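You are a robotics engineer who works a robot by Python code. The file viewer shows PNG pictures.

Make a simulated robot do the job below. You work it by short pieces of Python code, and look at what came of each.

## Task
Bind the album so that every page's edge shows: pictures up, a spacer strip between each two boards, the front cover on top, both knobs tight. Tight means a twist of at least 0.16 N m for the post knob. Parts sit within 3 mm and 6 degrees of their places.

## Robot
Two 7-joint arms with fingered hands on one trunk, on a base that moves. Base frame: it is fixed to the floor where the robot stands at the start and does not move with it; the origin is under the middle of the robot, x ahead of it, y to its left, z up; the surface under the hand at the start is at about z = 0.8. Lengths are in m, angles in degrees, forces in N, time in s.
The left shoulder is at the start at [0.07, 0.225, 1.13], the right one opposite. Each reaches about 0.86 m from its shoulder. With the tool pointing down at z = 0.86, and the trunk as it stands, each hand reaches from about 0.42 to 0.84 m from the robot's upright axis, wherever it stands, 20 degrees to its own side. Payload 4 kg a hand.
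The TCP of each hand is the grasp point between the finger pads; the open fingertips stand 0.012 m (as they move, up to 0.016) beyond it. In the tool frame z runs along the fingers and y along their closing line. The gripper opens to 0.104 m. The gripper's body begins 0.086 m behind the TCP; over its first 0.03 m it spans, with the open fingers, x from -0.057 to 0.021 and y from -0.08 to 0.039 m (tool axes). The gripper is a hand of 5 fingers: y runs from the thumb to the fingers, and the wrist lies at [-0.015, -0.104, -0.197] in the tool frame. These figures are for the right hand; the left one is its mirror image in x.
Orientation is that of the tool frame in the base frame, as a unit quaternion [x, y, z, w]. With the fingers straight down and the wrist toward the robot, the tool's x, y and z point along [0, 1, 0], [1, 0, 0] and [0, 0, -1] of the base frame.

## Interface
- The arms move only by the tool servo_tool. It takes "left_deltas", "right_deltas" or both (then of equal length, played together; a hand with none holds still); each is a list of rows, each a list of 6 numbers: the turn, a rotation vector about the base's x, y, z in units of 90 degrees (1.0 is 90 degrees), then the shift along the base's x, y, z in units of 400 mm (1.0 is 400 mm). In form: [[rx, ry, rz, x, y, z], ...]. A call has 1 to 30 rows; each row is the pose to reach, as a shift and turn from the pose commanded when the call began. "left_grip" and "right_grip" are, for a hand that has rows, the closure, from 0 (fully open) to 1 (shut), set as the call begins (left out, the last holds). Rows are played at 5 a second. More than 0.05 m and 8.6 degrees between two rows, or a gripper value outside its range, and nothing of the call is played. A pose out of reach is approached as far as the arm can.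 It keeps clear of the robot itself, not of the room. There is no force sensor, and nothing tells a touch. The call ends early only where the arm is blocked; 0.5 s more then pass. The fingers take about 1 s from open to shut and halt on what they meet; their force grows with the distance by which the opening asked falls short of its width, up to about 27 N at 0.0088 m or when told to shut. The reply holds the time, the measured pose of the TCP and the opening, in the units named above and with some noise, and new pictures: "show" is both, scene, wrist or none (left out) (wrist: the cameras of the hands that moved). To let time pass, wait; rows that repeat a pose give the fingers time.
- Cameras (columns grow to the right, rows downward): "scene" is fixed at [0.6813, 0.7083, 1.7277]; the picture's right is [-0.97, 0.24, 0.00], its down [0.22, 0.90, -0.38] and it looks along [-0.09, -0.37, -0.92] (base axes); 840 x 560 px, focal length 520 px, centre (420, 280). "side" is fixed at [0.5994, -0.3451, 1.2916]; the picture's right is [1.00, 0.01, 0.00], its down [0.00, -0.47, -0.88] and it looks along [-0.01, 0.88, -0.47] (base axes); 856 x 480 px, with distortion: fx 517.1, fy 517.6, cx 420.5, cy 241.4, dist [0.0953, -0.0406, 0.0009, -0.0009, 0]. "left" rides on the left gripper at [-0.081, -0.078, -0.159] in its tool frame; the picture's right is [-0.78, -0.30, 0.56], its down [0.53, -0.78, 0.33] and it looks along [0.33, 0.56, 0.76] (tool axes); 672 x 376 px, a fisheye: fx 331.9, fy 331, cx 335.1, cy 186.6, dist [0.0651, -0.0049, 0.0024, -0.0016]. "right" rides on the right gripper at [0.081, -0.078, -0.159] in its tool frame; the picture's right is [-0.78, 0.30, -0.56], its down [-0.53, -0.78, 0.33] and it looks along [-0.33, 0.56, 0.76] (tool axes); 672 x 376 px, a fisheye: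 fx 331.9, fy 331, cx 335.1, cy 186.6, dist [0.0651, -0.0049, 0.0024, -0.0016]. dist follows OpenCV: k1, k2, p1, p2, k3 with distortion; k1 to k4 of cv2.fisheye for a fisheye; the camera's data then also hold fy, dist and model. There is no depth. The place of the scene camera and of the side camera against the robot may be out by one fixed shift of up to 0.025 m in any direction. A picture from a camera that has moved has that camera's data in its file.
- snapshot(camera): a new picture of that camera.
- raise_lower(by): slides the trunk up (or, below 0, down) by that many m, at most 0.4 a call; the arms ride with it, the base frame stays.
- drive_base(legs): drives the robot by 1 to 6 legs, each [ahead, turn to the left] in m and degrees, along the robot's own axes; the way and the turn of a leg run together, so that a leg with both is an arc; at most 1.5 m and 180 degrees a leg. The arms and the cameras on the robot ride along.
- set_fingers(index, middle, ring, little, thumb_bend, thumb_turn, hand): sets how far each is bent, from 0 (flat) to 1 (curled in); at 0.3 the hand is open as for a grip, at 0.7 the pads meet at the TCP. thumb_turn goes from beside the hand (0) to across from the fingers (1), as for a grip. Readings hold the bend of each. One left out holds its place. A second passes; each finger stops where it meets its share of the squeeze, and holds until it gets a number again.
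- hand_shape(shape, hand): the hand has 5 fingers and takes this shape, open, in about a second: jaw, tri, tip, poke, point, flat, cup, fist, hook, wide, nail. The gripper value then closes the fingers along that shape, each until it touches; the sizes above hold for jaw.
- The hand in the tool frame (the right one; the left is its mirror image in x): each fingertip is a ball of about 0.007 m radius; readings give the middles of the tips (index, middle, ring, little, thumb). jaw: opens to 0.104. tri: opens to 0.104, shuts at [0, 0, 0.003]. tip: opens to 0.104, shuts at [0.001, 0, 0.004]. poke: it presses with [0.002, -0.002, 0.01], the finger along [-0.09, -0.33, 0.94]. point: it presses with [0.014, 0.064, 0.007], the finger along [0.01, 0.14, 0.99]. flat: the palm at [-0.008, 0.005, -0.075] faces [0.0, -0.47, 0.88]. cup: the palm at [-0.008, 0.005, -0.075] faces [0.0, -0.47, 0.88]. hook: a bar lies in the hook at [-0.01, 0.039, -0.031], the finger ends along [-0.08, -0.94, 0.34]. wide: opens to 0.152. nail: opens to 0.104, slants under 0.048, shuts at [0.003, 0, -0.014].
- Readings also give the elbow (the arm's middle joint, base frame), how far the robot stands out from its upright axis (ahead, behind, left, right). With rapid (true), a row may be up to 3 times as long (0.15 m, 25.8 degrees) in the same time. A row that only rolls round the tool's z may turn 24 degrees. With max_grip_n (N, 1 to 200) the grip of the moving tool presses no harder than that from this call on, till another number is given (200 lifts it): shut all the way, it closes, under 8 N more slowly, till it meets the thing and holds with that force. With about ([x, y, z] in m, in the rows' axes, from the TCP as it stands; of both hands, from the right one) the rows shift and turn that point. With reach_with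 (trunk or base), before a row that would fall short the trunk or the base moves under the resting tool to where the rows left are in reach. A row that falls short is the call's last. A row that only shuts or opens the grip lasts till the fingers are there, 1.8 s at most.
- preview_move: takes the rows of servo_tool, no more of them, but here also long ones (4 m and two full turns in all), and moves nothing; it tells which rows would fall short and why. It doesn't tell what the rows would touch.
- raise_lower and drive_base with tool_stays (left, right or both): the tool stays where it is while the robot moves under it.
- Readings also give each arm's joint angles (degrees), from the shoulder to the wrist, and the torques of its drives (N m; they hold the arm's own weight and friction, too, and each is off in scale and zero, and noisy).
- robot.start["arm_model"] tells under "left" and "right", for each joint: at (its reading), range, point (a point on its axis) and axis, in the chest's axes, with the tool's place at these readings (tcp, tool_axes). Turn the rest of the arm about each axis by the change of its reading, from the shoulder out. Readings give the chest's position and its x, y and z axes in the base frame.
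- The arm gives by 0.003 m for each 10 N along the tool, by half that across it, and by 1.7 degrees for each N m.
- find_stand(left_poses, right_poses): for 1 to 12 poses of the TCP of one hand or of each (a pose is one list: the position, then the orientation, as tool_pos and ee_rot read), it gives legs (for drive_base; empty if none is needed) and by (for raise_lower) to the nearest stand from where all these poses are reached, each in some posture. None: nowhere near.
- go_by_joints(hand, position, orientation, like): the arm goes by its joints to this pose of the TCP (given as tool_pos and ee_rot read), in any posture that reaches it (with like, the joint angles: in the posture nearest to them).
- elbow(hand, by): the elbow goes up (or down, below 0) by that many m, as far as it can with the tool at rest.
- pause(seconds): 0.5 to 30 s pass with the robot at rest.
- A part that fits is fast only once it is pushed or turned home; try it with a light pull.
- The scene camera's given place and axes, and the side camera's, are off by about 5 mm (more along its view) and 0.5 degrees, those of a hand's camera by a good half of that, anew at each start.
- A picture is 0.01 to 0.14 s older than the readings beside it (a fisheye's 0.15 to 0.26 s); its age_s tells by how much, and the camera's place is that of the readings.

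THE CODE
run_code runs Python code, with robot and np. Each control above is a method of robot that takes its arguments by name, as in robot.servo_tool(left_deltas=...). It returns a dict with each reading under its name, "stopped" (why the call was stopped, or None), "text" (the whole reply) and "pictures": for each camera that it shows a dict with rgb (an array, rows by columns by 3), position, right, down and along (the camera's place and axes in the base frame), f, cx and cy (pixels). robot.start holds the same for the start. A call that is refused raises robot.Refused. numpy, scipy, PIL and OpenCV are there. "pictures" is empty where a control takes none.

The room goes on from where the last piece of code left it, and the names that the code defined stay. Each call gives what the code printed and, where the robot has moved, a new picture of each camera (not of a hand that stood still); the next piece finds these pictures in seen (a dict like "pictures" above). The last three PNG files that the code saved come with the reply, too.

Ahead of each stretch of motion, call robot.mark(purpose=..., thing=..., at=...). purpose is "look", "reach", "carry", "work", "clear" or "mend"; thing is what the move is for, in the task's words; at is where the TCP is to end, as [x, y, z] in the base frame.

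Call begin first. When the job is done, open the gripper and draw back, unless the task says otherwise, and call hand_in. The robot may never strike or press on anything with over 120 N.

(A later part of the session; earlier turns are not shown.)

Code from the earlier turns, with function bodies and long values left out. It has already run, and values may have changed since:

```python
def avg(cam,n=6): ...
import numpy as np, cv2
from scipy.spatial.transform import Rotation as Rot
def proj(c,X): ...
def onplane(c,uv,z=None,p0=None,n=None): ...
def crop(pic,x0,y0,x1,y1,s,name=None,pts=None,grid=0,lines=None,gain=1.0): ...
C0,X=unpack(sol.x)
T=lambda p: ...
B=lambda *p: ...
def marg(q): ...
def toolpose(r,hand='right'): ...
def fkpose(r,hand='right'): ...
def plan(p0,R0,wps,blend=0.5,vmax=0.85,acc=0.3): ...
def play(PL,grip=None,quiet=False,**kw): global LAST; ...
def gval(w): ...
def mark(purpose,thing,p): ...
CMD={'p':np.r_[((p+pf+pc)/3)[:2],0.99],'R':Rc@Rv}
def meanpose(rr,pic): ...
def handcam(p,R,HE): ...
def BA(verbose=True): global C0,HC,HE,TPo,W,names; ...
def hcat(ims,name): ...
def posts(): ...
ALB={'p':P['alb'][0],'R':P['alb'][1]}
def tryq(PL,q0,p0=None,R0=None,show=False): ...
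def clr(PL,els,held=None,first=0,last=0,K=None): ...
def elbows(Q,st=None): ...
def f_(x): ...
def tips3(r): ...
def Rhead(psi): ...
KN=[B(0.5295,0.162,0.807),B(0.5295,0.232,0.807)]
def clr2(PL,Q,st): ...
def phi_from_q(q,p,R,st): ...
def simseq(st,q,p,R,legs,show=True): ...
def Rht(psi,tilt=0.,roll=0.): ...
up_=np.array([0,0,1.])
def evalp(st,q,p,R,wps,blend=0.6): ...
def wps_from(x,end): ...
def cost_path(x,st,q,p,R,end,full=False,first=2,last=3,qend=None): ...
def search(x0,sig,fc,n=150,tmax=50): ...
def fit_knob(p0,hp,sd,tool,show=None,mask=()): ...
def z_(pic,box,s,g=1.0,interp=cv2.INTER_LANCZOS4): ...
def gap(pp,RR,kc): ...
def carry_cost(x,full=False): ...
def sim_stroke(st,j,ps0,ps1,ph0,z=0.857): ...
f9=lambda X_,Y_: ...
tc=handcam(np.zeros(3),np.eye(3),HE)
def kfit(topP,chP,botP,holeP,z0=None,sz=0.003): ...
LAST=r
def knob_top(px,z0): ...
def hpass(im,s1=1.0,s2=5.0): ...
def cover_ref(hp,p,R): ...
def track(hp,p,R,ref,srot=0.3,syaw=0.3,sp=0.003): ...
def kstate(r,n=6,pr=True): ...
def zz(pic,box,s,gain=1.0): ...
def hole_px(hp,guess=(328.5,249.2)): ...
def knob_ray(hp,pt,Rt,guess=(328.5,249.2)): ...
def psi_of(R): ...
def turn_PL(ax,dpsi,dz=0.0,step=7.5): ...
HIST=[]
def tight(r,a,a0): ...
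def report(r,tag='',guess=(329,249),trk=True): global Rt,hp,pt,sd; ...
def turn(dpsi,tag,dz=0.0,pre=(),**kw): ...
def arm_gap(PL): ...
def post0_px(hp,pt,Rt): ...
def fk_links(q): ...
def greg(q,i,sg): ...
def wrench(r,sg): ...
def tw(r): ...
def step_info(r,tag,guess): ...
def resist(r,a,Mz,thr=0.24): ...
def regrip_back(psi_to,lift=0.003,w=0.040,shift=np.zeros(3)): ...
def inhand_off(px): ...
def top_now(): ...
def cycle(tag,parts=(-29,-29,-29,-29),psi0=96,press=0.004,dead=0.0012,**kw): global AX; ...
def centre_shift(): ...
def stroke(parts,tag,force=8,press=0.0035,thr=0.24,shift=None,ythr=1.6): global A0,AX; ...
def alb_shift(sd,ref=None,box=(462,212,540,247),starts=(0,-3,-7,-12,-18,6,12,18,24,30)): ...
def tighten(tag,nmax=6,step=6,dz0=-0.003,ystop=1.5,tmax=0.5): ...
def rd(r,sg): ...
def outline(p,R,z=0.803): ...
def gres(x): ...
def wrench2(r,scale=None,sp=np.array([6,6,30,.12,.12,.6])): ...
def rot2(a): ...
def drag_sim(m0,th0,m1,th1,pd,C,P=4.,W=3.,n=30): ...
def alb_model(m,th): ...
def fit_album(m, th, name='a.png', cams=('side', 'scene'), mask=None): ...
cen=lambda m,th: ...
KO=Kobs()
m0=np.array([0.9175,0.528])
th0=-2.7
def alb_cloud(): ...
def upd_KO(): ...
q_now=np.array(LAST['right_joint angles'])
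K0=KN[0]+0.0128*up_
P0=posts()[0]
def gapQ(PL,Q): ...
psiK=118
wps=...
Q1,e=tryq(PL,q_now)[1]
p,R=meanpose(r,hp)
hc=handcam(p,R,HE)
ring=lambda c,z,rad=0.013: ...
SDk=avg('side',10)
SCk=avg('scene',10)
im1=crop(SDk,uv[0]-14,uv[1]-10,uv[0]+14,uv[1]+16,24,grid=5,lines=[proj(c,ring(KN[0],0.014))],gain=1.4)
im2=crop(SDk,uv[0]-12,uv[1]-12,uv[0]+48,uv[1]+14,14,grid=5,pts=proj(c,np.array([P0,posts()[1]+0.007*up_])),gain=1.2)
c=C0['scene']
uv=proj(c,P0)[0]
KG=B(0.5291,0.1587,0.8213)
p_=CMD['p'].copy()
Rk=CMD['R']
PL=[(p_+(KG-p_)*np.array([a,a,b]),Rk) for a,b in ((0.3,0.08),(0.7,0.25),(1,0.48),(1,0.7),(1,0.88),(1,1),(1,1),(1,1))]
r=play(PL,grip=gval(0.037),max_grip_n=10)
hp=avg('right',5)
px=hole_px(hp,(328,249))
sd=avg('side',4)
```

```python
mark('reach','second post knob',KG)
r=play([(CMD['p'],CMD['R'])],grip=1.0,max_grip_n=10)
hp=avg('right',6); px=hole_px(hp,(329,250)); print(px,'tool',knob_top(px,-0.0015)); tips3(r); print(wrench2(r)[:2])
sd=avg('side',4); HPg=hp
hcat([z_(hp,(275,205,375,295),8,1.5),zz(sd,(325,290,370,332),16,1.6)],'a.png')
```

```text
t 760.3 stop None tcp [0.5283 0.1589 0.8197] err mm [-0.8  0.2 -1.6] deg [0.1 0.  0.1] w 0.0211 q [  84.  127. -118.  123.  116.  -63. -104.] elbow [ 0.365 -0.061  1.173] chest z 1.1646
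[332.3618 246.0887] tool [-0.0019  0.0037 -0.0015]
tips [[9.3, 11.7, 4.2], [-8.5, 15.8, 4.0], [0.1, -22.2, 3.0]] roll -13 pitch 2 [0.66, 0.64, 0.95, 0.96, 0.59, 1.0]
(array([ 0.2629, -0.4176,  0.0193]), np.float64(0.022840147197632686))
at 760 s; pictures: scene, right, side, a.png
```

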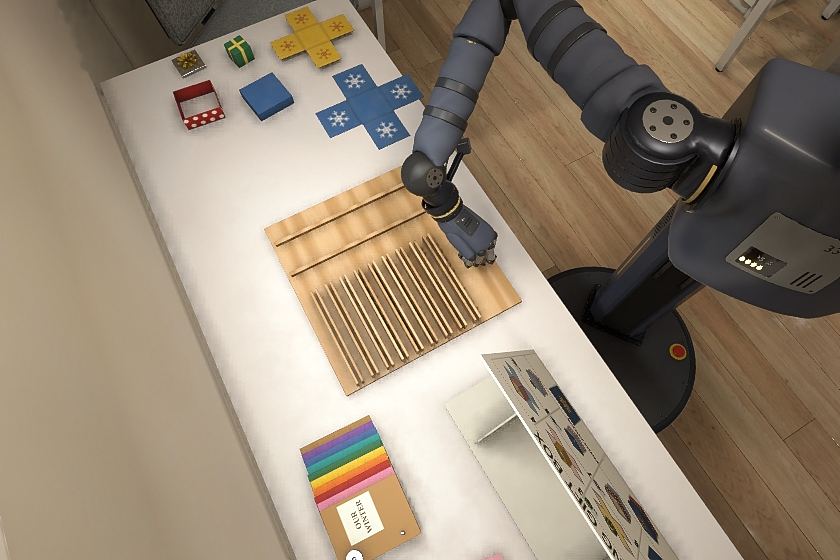

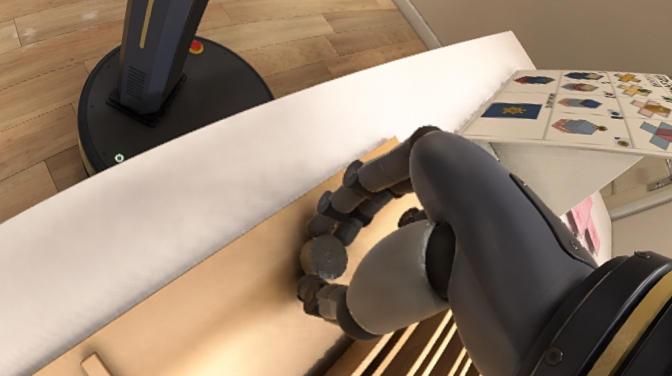

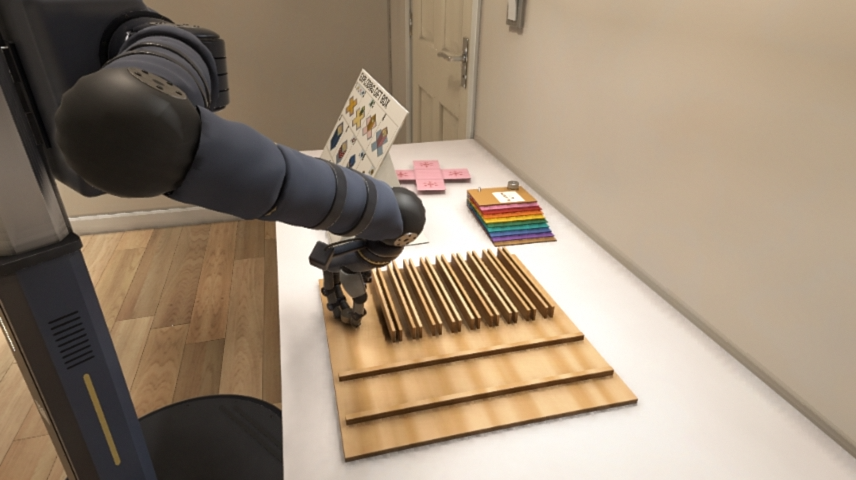

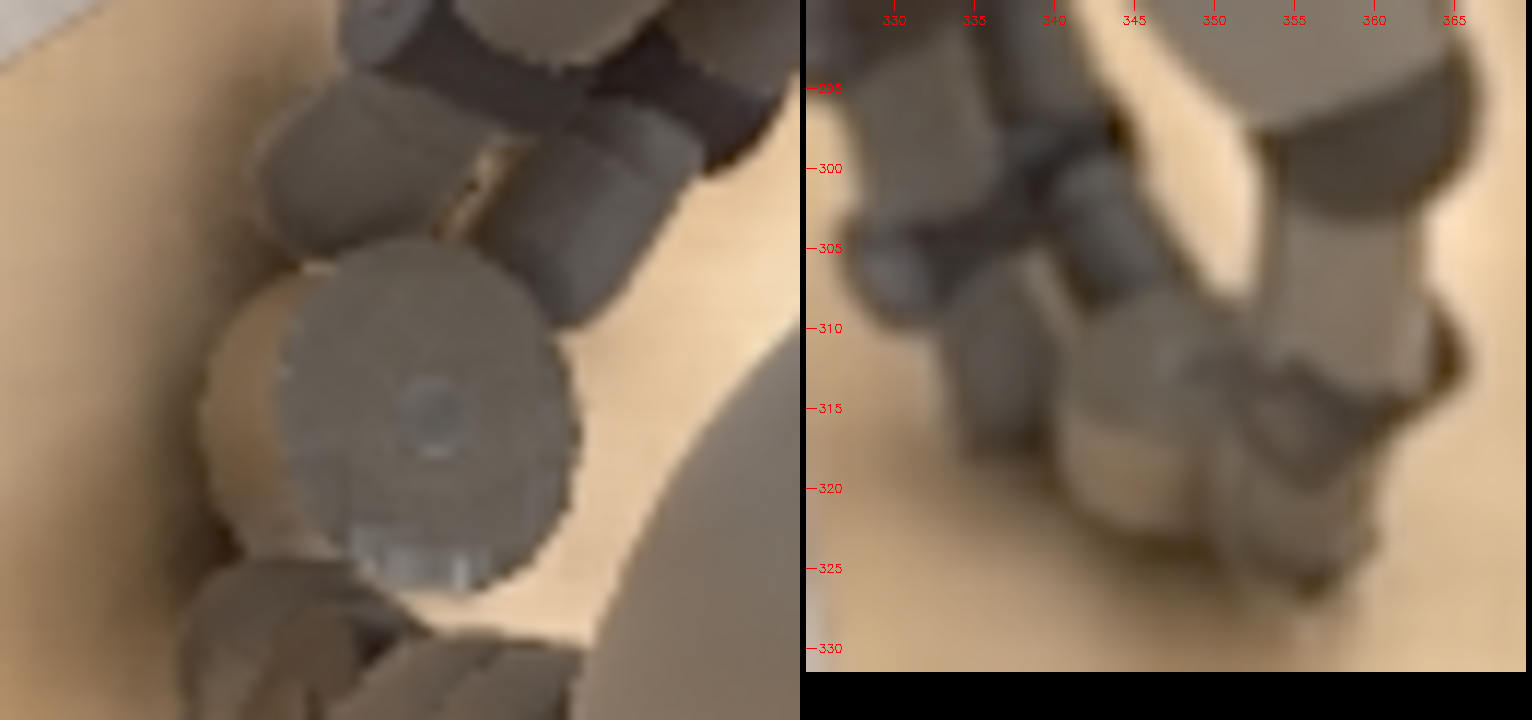

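```python
def circ3(r):
    t=np.array(r['right_fingertips'])[[0,1,4]][:,:2]; A=2*(t[1:]-t[0]); c=np.linalg.solve(A,(t[1:]**2).sum(1)-(t[0]**2).sum()); return c,np.linalg.norm(t[0]-c)
print('tips circle',circ3(r)); KT=knob_top((328.9,256.6),-0.0013); print('bore',KT)
P0=B(0.8795,0.5285,0.8489)
Rp=Rhead(112); ck=np.array([KT[0],KT[1],0])
pH=P0-Rp@ck; pH[2]=0.8935
wps=[(CMD['p']+B(0.004,0.002,0.045),CMD['R'],0.4),(B(0.60,0.205,0.895),Rhead(117)),(B(0.80,0.38,0.91),Rhead(114)),(pH+B(-0.005,-0.015,0.012),Rp),(pH,Rp,0.3)]
PL=plan(CMD['p'],CMD['R'],wps,blend=0.4); q_now=np.array(LAST['right_joint angles'])
Q,e=tryq(PL,q_now)[1]; print(len(PL),np.round(Q[-1]),marg(Q).min(),e); print(clr(PL,elbows(Q),K=KO,first=2)); print(arm_gap(PL))
print(np.round([T(p) for p,_ in PL],3))
```

```text
tips circle (array([-0.0035, -0.003 ]), np.float64(0.01949503604677913))
bore [-0.0021 -0.003  -0.0013]
18 [ 85.  40. -96.  45. 131. -71. -81.] 18.168636662152323 9.474172216010675e-05
{'hand-stand': (0.071, 8), 'hand-rack': (0.044, 3), 'hand-strips': (0.084, 2), 'hand-posts': (0.037, 17), 'hand-album': (0.041, 17), 'hand-table': (0.048, 2), 'hand-wall': (0.089, 17), 'arm-stand': (0.073, 17), 'arm-rack': (0.19, 2), 'arm-strips': (0.197, 2), 'arm-posts': (0.215, 17), 'arm-album': (0.206, 17), 'arm-table': (0.215, 2), 'arm-wall': (0.093, 17)}
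[(73, 18, [85, 40, -96, 45, 131, -71, -81], np.float64(0.0)), (73, 18, [85, 40, -96, 45, 131, -71, -81], np.float64(0.0001))]
[[0.53  0.159 0.828]
 [0.533 0.161 0.846]
 [0.54  0.165 0.863]
 [0.559 0.178 0.877]
 [0.59  0.199 0.89 ]
 [0.621 0.224 0.896]
 [0.652 0.25  0.899]
 [0.682 0.277 0.901]
 [0.713 0.304 0.903]
 [0.743 0.33  0.906]
 [0.774 0.357 0.908]
 [0.802 0.387 0.909]
 [0.822 0.422 0.909]
 [0.841 0.458 0.907]
 [0.858 0.491 0.906]
 [0.869 0.512 0.902]
 [0.874 0.525 0.896]
 [0.876 0.53  0.894]]
at 760 s; pictures: none, as the robot has not moved
```

```python
THING='second post knob'
mark('carry',THING,P0+0.010*up_)
r=play(PL+PL[-1:]*2); tips3(r); print('circle',circ3(r))
hp=avg('right',10); sd=avg('side',10); p,R=meanpose(r,hp); hc=handcam(p,R,HE)
uvp=proj(hc,np.array([P0,np.r_[P0[:2],0.8425]])); print(uvp)
kc=p+R@KT
hcat([crop(hp,270,220,365,300,10,grid=10,pts=uvp,gain=1.4)],'a.png')
c=C0['side']; hcat([crop(sd,462,155,498,197,22,grid=5,pts=proj(c,np.array([P0,kc,kc-0.014*up_])),gain=1.4)],'b.png')
```

```text
t 764.5 stop None tcp [0.8726 0.5328 0.8938] err mm [-3.8  2.4  0.3] deg [0.1 0.1 0. ] w 0.016 q [ 85.  41. -96.  46. 130. -71. -80.] elbow [0.682 0.253 1.14 ] chest z 1.1612
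tips [[8.9, 9.3, 3.2], [-8.4, 13.9, 4.2], [0.5, -19.1, 3.5]] roll -15 pitch 0 [0.7, 0.65, 1.0, 1.0, 0.61, 1.0]
circle (array([-0.0035, -0.0025]), np.float64(0.017096098743865022))
[[293.1677 272.5581]
 [288.9422 273.645 ]]
at 765 s; pictures: scene, right, side, a.png, b.png
```

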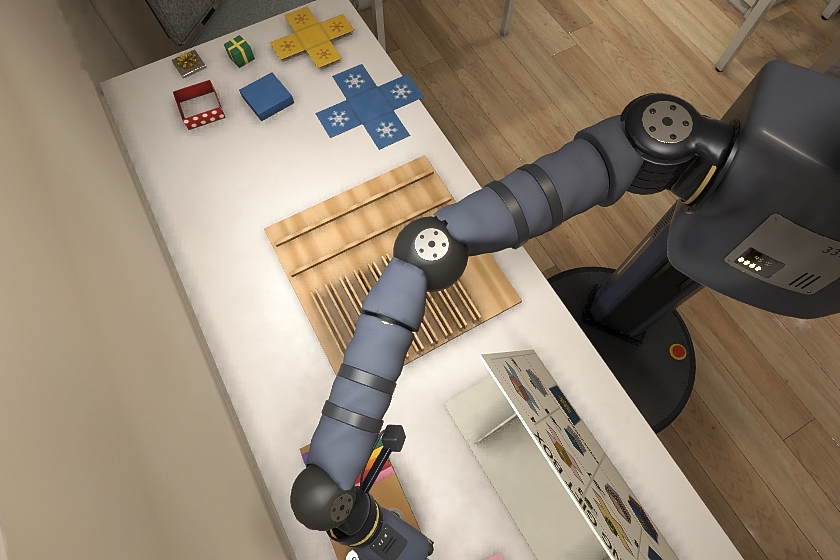

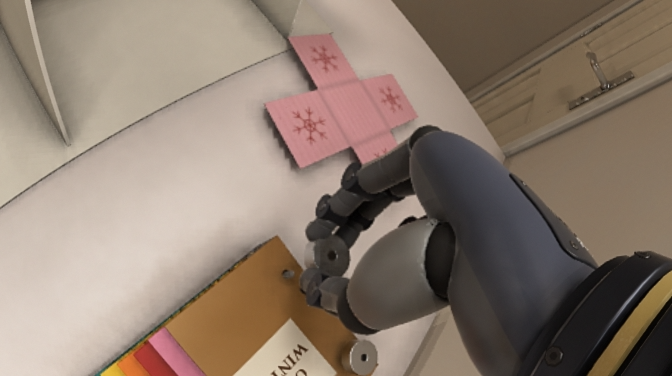

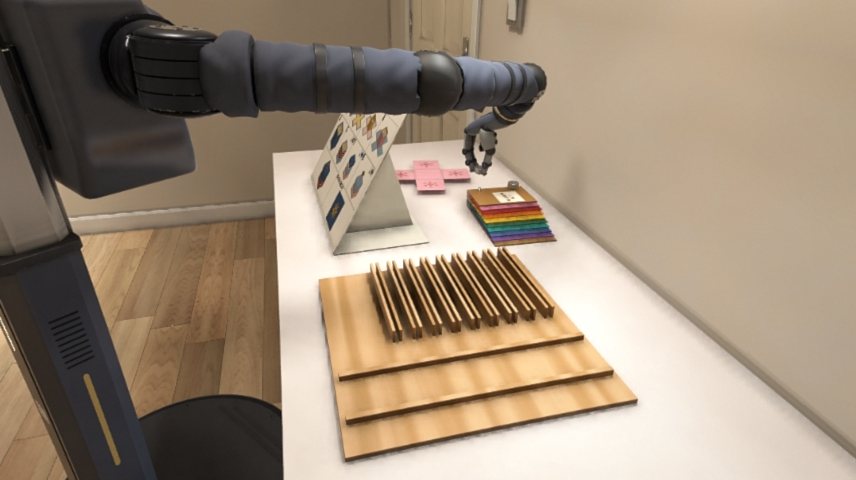

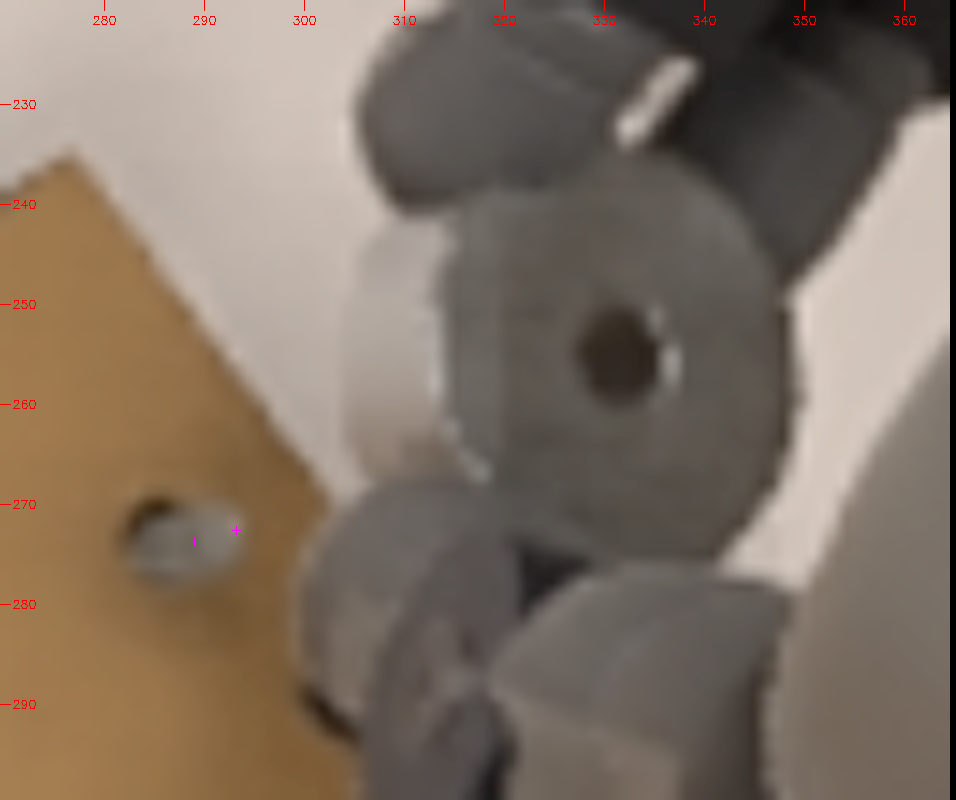

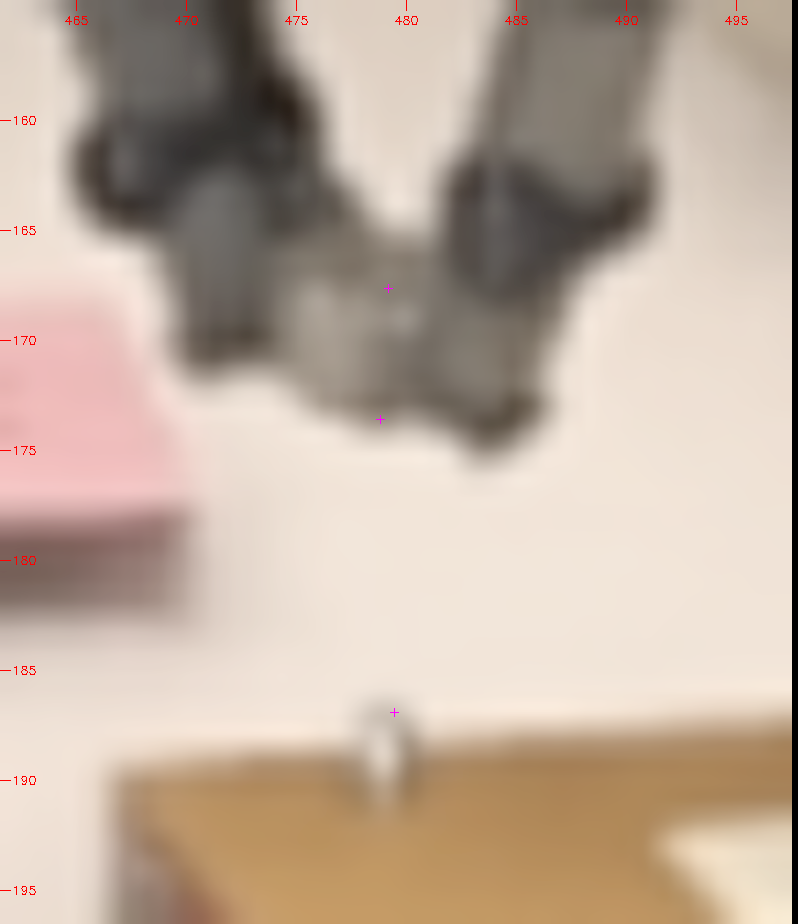

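```python
HPh=hp; SDh=sd
def kn_rings(x,h=0.010,rad=0.013):
    c=np.array(x[:3])*1e-3; Rk_=Rot.from_euler('xy',x[3:5],degrees=True).as_matrix(); a=np.radians(np.arange(0,361,6))
    o=lambda r_,z:c+np.c_[r_*np.cos(a),r_*np.sin(a),np.full(len(a),z)]@Rk_.T
    return [o(rad,0),o(rad,h),o(0.0028,0)]
def kn_over(pic,x,gain=1.8,s=12):
    return crop(pic,292,226,358,288,s,grid=5,lines=[proj(tc,k) for k in kn_rings(x)],gain=gain)
KT2=knob_top((331.6,255.2),-0.0013); print(KT2)
hcat([kn_over(HPg,np.r_[KT*1000,0,0]),kn_over(HPh,np.r_[KT2*1000,0,0])],'a.png')
hcat([crop(HPg,292,226,358,288,12,grid=5,gain=1.8),crop(HPh,292,226,358,288,12,grid=5,gain=1.8)],'b.png')
r_=robot.snapshot(camera='right'); print({k:v for k,v in r_.items() if k not in('pictures',)})
```

```text
[-0.0034 -0.0014 -0.0013]
{'stopped': None, 'text': 'taken', 'taken': ''}
at 765 s; pictures: a.png, b.png
```

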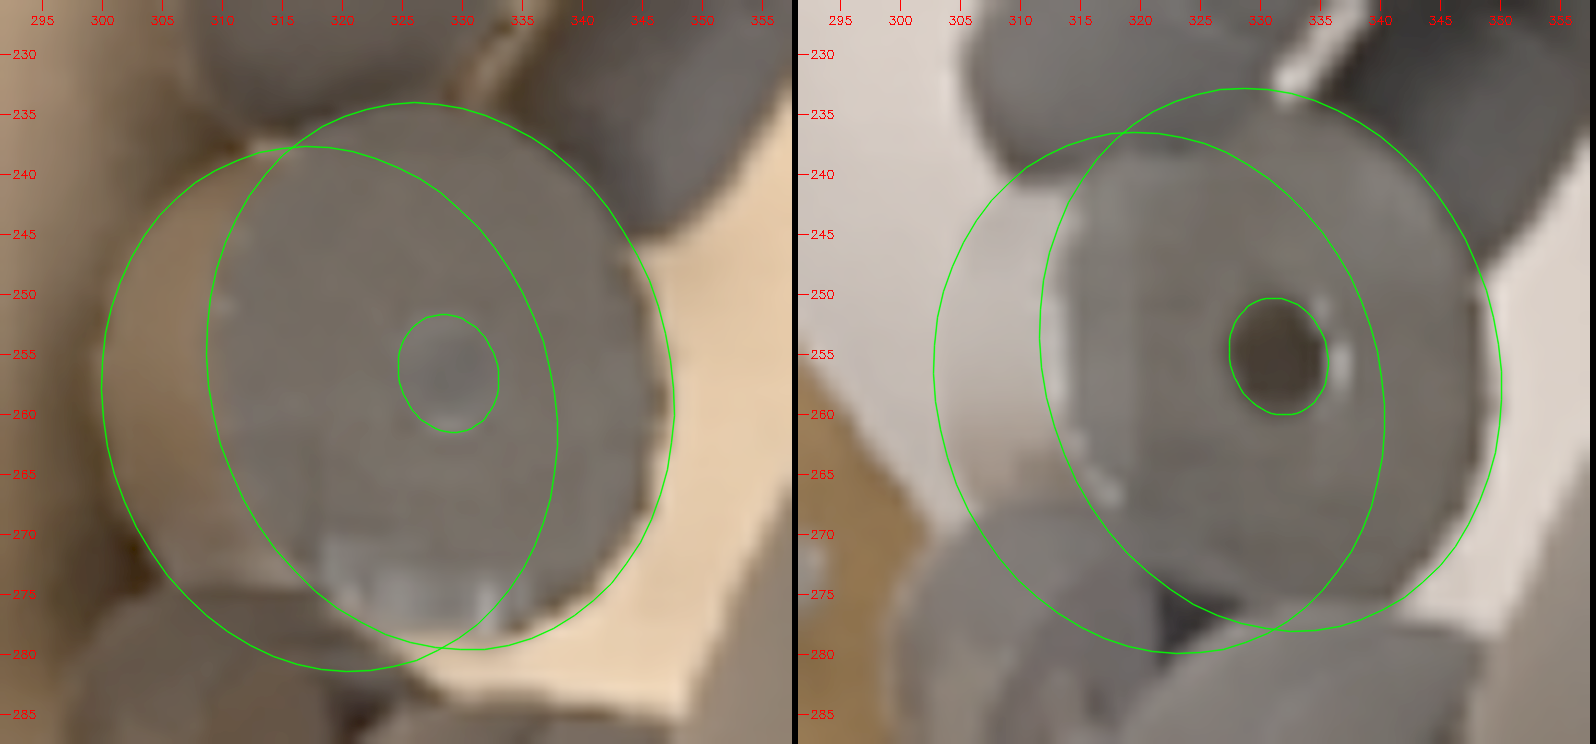

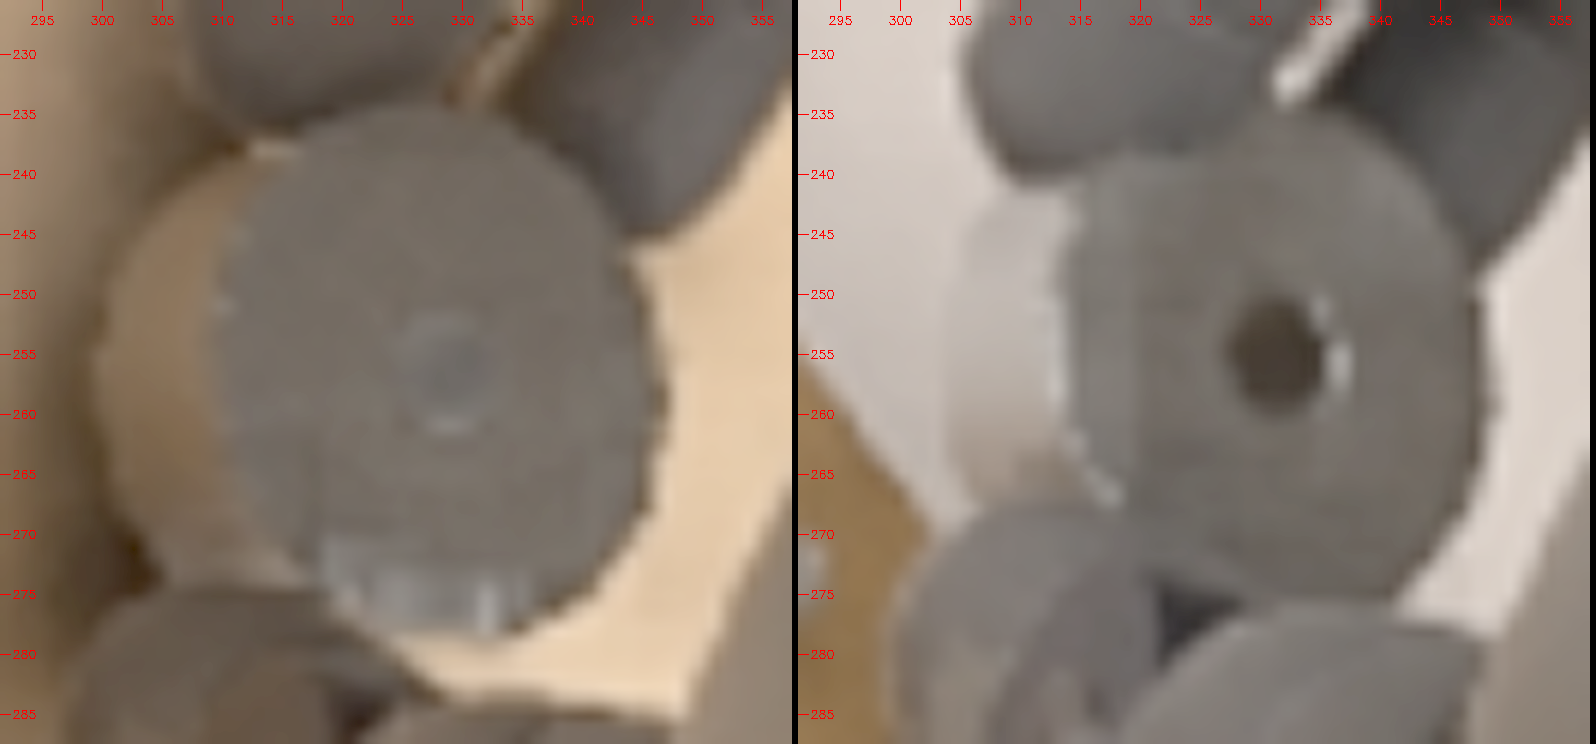

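```python
hp=HPh; p,R=meanpose(r,hp); hc=handcam(p,R,HE); pH_,RH_=p.copy(),R.copy()
bore=hole_px(hp,(331.5,255.2)); print('bore',bore)
k1px=hole_px(hp,(364,357)); print('k1',k1px)
def post_over(P,rad=0.0025): return [proj(hc,ring(P,0,rad)),proj(hc,ring(P,-0.0068,rad))]
Pt=onplane(hc,np.array([[290.4,273.6]]),z=0.8489)[0]; print('post tip',T(Pt))
K1=onplane(hc,np.array([k1px]),z=0.8489+0.0057)[0]; print('k1',T(K1),'dist',np.linalg.norm((K1-Pt)[:2]))
hcat([crop(hp,276,262,302,286,30,grid=5,gain=1.6,lines=post_over(Pt)),crop(hp,276,262,302,286,30,grid=5,gain=1.6)],'a.png')
for z0 in (-0.0003,-0.0013,-0.0023):
    kt=p+R@knob_top(bore+[0.45,0],z0); print(z0,'knob',T(kt),'post-knob mm',np.round(T(Pt-kt)*1000,2),'side',np.round(proj(C0['side'],kt)[0],2))
print('side post',proj(C0['side'],Pt),'k1',proj(C0['side'],K1))
kt=p+R@knob_top(bore+[0.45,0],-0.0013); c=C0['side']
hcat([crop(SDh,468,158,492,196,22,grid=5,gain=1.2,lines=[proj(c,ring(kt,0)),proj(c,ring(kt,-0.010)),proj(c,ring(Pt,0,.0025)),proj(c,ring(Pt,-0.0068,.0025))]),crop(SDh,468,158,492,196,22,grid=5,gain=1.2),crop(SDh,502,158,524,196,22,grid=5,gain=1.2,lines=[proj(c,ring(K1,0)),proj(c,ring(K1,-0.010))])],'b.png')
```

```text
bore [331.3788 255.2213]
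k1 [363.3022 357.0339]
post tip [0.8786 0.5264 0.8489]
k1 [0.9584 0.5227 0.8546] dist 0.07991124737015295
-0.0003 knob [0.8776 0.5331 0.8933] post-knob mm [  1.02  -6.7  -44.42] side [479.16 167.57]
-0.0013 knob [0.8773 0.5325 0.8943] post-knob mm [  1.33  -6.07 -45.43] side [479.16 167.25]
-0.0023 knob [0.877  0.5319 0.8953] post-knob mm [  1.65  -5.44 -46.43] side [479.15 166.93]
side post [[479.4002 187.2331]] k1 [[513.1693 182.291 ]]
at 765 s; pictures: a.png, b.png
```

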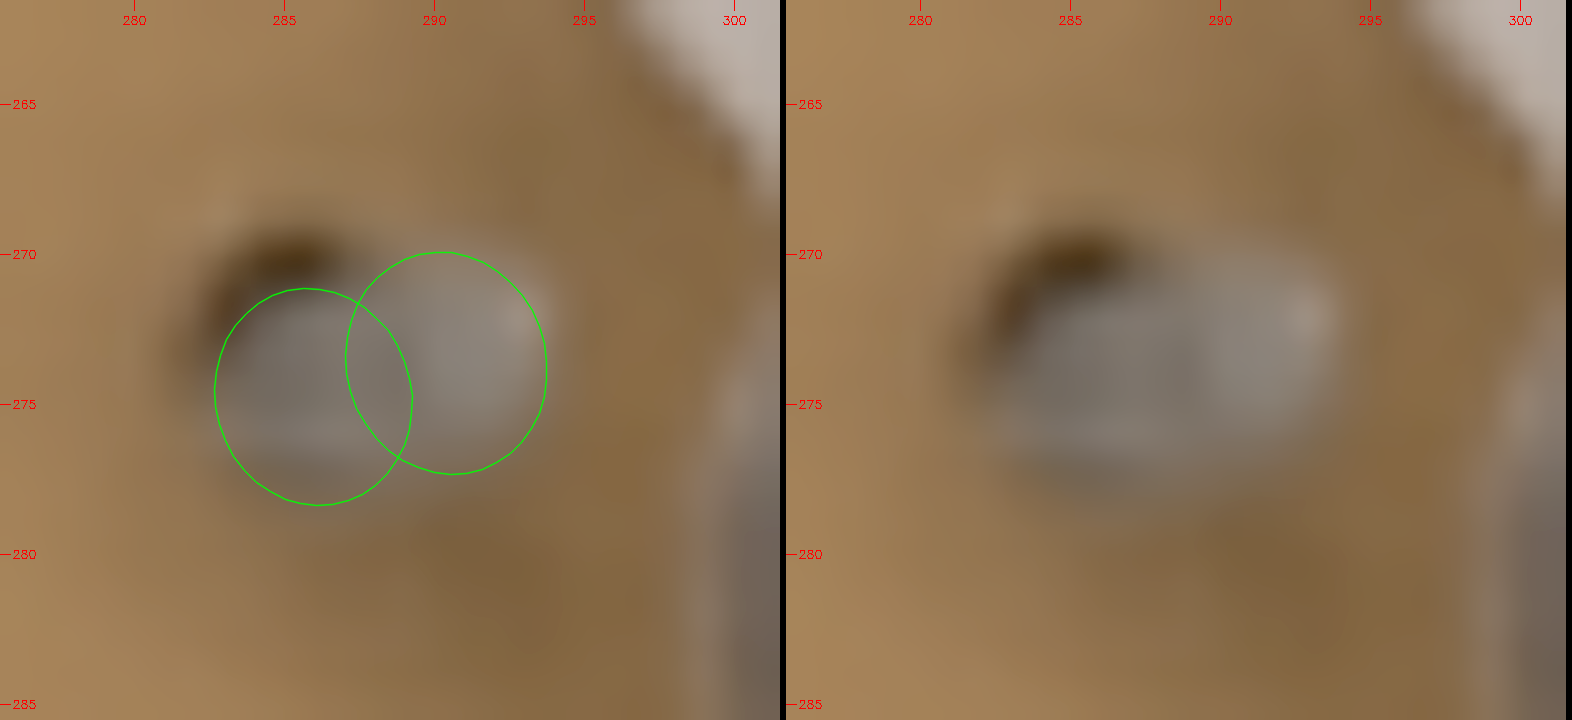

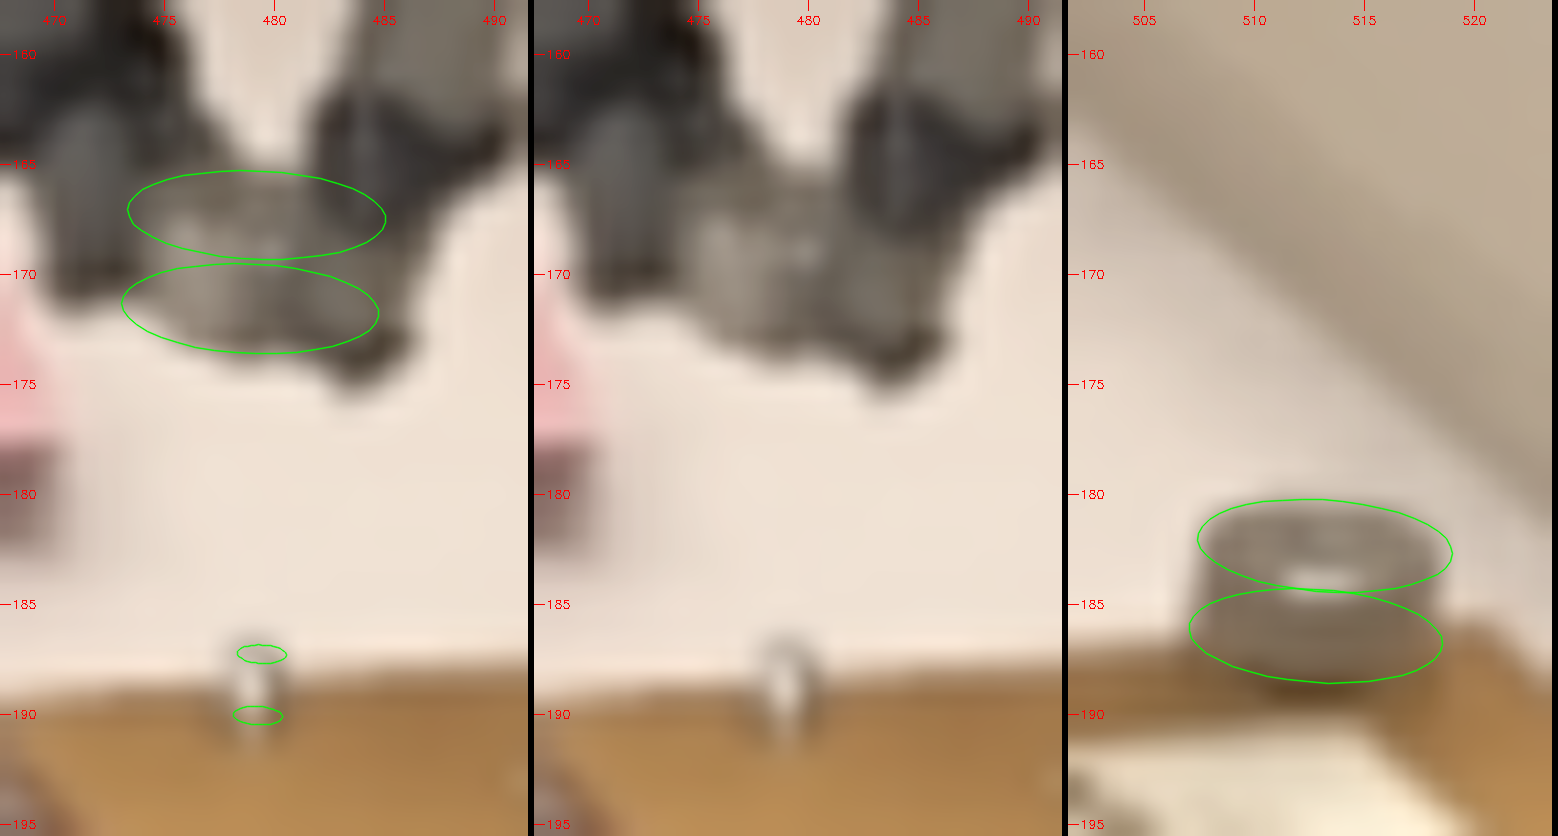

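```python
PREF=onplane(hc,np.array([[290.65,273.35]]),z=0.8489)[0]; print(T(PREF))
mh=T((PREF+K1)/2)[:2]; d_=T(K1-PREF); thh=np.degrees(np.arctan2(d_[1],d_[0])); print(mh,thh)
ALB['p'],ALB['R']=alb_model(mh,thh); upd_KO(); REF=cover_ref(HPh,pH_,RH_); print(len(REF['X']))
SD0=SDk; HIST.append(('k2 hover',112,np.zeros(3),r['right_joint torques'],bore)); SBOX=(465,172,493,200)
KT=knob_top(bore+[0.45,0],-0.0013); kt=pH_+RH_@KT
sh=PREF-kt; sh[2]=0; sh+=B(0.0002,0.0004,0); print('shift',T(sh))
dz=(0.8489+0.0135+0.003)-pH_[2]; p_=CMD['p'].copy()
PL=[(p_+sh*a+dz*b*up_,CMD['R']) for a,b in ((0.4,0.15),(0.8,0.42),(1,0.68),(1,0.88),(1,1),(1,1),(1,1))]
mark('carry',THING,p_+sh+(dz-0.007)*up_)
r=play(PL); tips3(r)
hp=avg('right',8); p,R=meanpose(r,hp); print('moved',T(p-pH_)*1000)
pt,Rt=track(hp,p,R,REF); px=knob_ray(hp,pt,Rt,(331.4,255.2))
kt=pt+Rt@knob_top(px,-0.0013); print('knob - tip mm',np.round(T(kt-PREF)*1000,2))
sd=avg('side',8); print(alb_shift(sd,box=(490,212,556,247),starts=(0,)))
hcat([z_(hp,(275,215,365,300),8,1.5),zz(sd,SBOX,24,1.4)],'a.png')
```

```text
[0.8786 0.5267 0.8489]
[0.9185 0.5247] -2.8705557154827535
2997
shift [ 0.0015 -0.0054  0.    ]
t 766.0 stop None tcp [0.8755 0.5268 0.8649] err mm [-2.4  1.8 -1. ] deg [-0.   0.1  0. ] w 0.0155 q [ 82.  40. -95.  44. 130. -70. -83.] elbow [0.681 0.258 1.125] chest z 1.1612
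tips [[8.9, 9.3, 3.2], [-8.9, 15.9, 4.2], [-0.5, -17.9, 1.9]] roll -20 pitch 3 [0.69, 0.64, 1.0, 1.0, 0.62, 1.0]
moved [  2.4877  -5.9606 -28.3755]
track: n 2116 shift mm [ 0.63 -0.68  1.42] rot [0.07 0.17 0.2 ] corr 0.92
hole px [332.46 254.09] | if on the axis: top over tip 19.44 mm, across -1.47 mm | tcp - tip [-2.05 -0.93 17.18]
knob - tip mm [ 1.62 -0.02 18.46]
[0. 0. 0.]
at 766 s; pictures: scene, right, side, a.png
```

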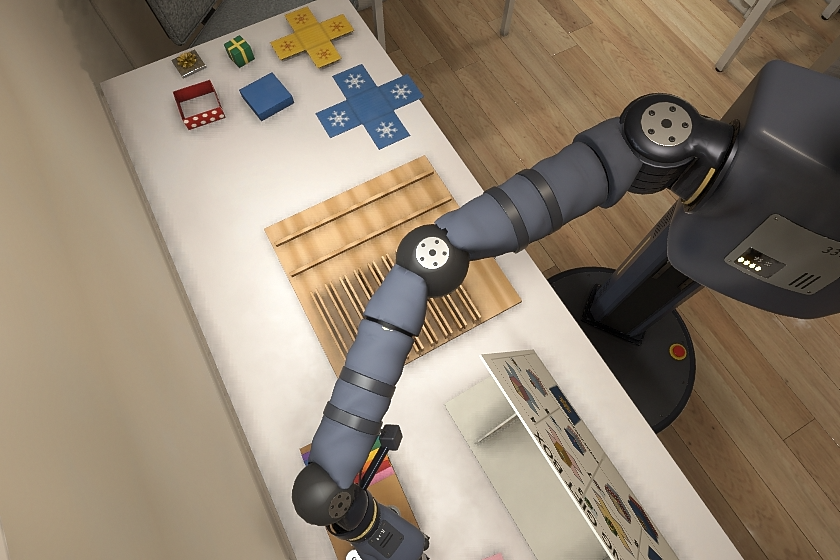

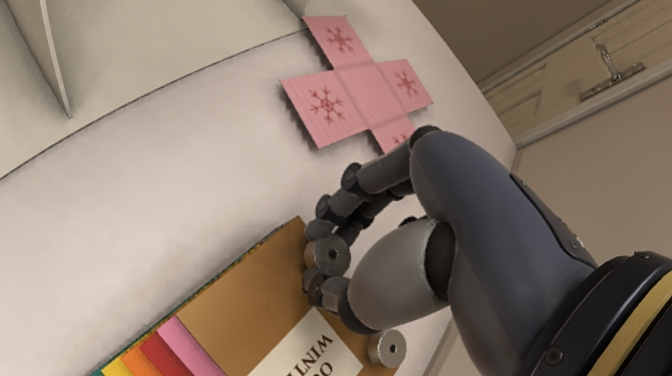

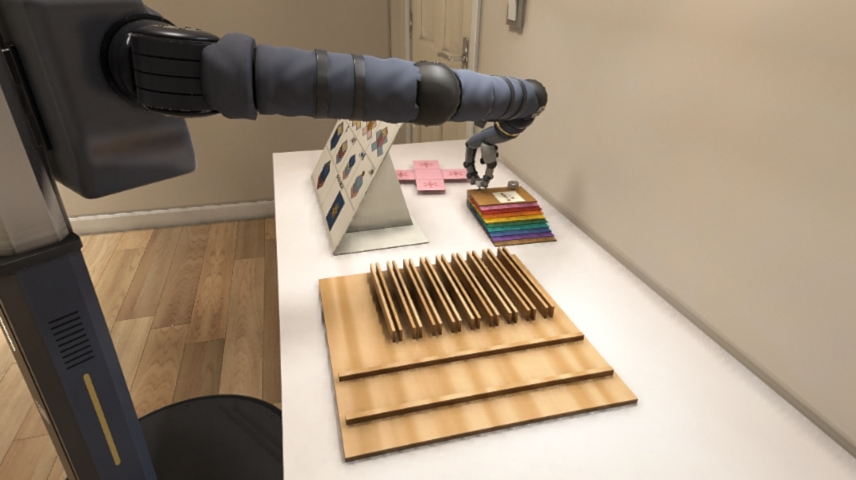

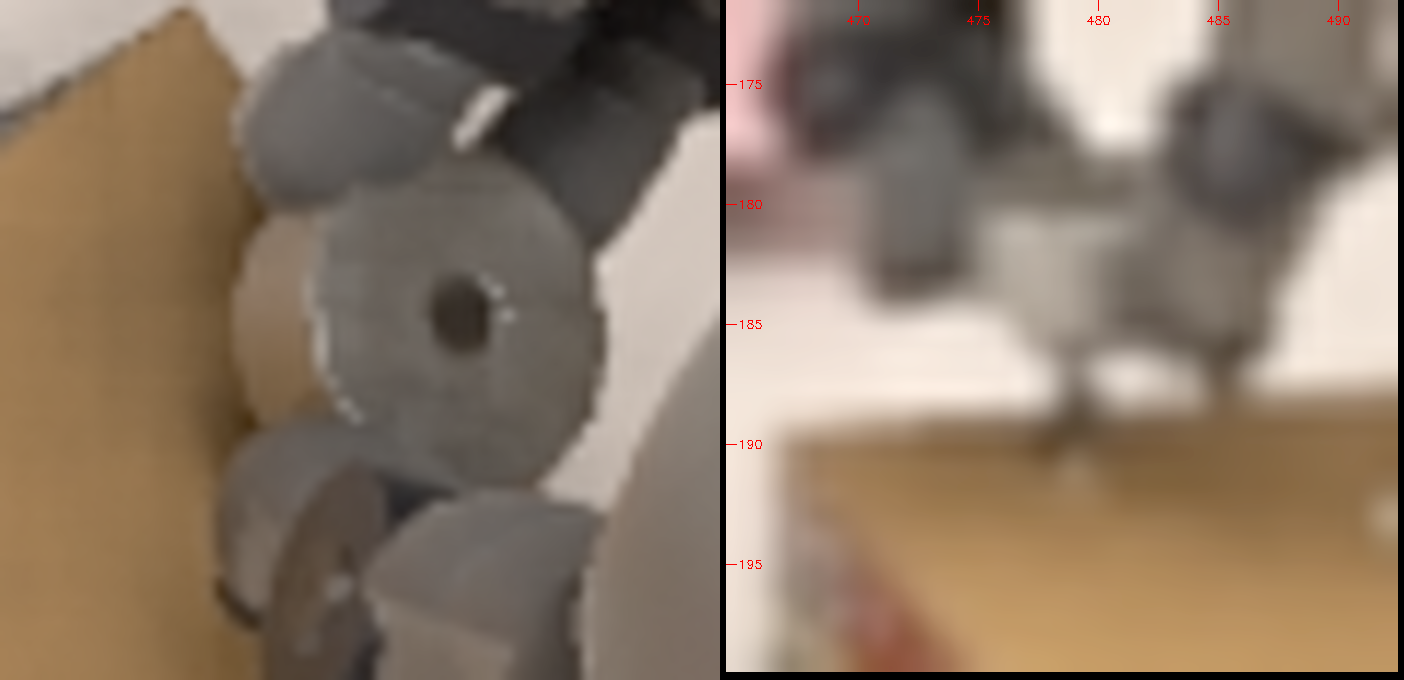

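```python
print(proj(C0['side'],np.array([kt,kt-0.0014*up_])),wrench2(r)[:2])
sh=B(-0.0018,0.0003,0); p_=CMD['p'].copy(); dz=-0.0068
PL=[(p_+sh*a+dz*b*up_,CMD['R']) for a,b in ((1,0.1),(1,0.25),(1,0.5),(1,0.75),(1,1),(1,1),(1,1))]
r=play(PL); tips3(r); print(wrench2(r)[:2])
hp=avg('right',8); p,R=meanpose(r,hp)
pt,Rt=track(hp,p,R,REF); px=knob_ray(hp,pt,Rt,(332,254))
kt=pt+Rt@knob_top(px,-0.0013); print('knob - tip mm',np.round(T(kt-PREF)*1000,2),'reading z over tip',(p[2]-PREF[2])*1000)
sd=avg('side',8); print(alb_shift(sd,box=(490,212,556,247),starts=(0,)))
hcat([z_(hp,(275,215,365,300),8,1.5),zz(sd,SBOX,24,1.4)],'a.png')
```

```text
[[480.5555 179.4532]
 [480.5161 180.0394]] (array([ 0.0134, -0.1666,  0.1771]), np.float64(0.042770598493780995))
t 767.7 stop None tcp [0.8749 0.5273 0.8564] err mm [-1.2  2.  -2.7] deg [0.1 0.1 0. ] w 0.0149 q [ 81.  40. -94.  44. 130. -70. -83.] elbow [0.682 0.259 1.116] chest z 1.1611
tips [[8.9, 9.3, 3.2], [-7.8, 14.5, 3.1], [0.1, -17.9, 3.2]] roll -17 pitch -0 [0.69, 0.64, 1.0, 1.0, 0.62, 1.0]
(array([ 0.267 , -0.8205,  1.3152]), np.float64(-0.016749859633784694))
track: n 1905 shift mm [0.51 0.27 0.72] rot [0.19 0.24 0.02] corr 0.92
hole px [331.6  254.45] | if on the axis: top over tip 10.95 mm, across -0.08 mm | tcp - tip [-2.88  0.65  8.12]
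knob - tip mm [0.55 0.96 9.4 ] reading z over tip 7.397550720769086
[ 0.05  0.16 -0.11]
at 768 s; pictures: scene, right, side, a.png
```

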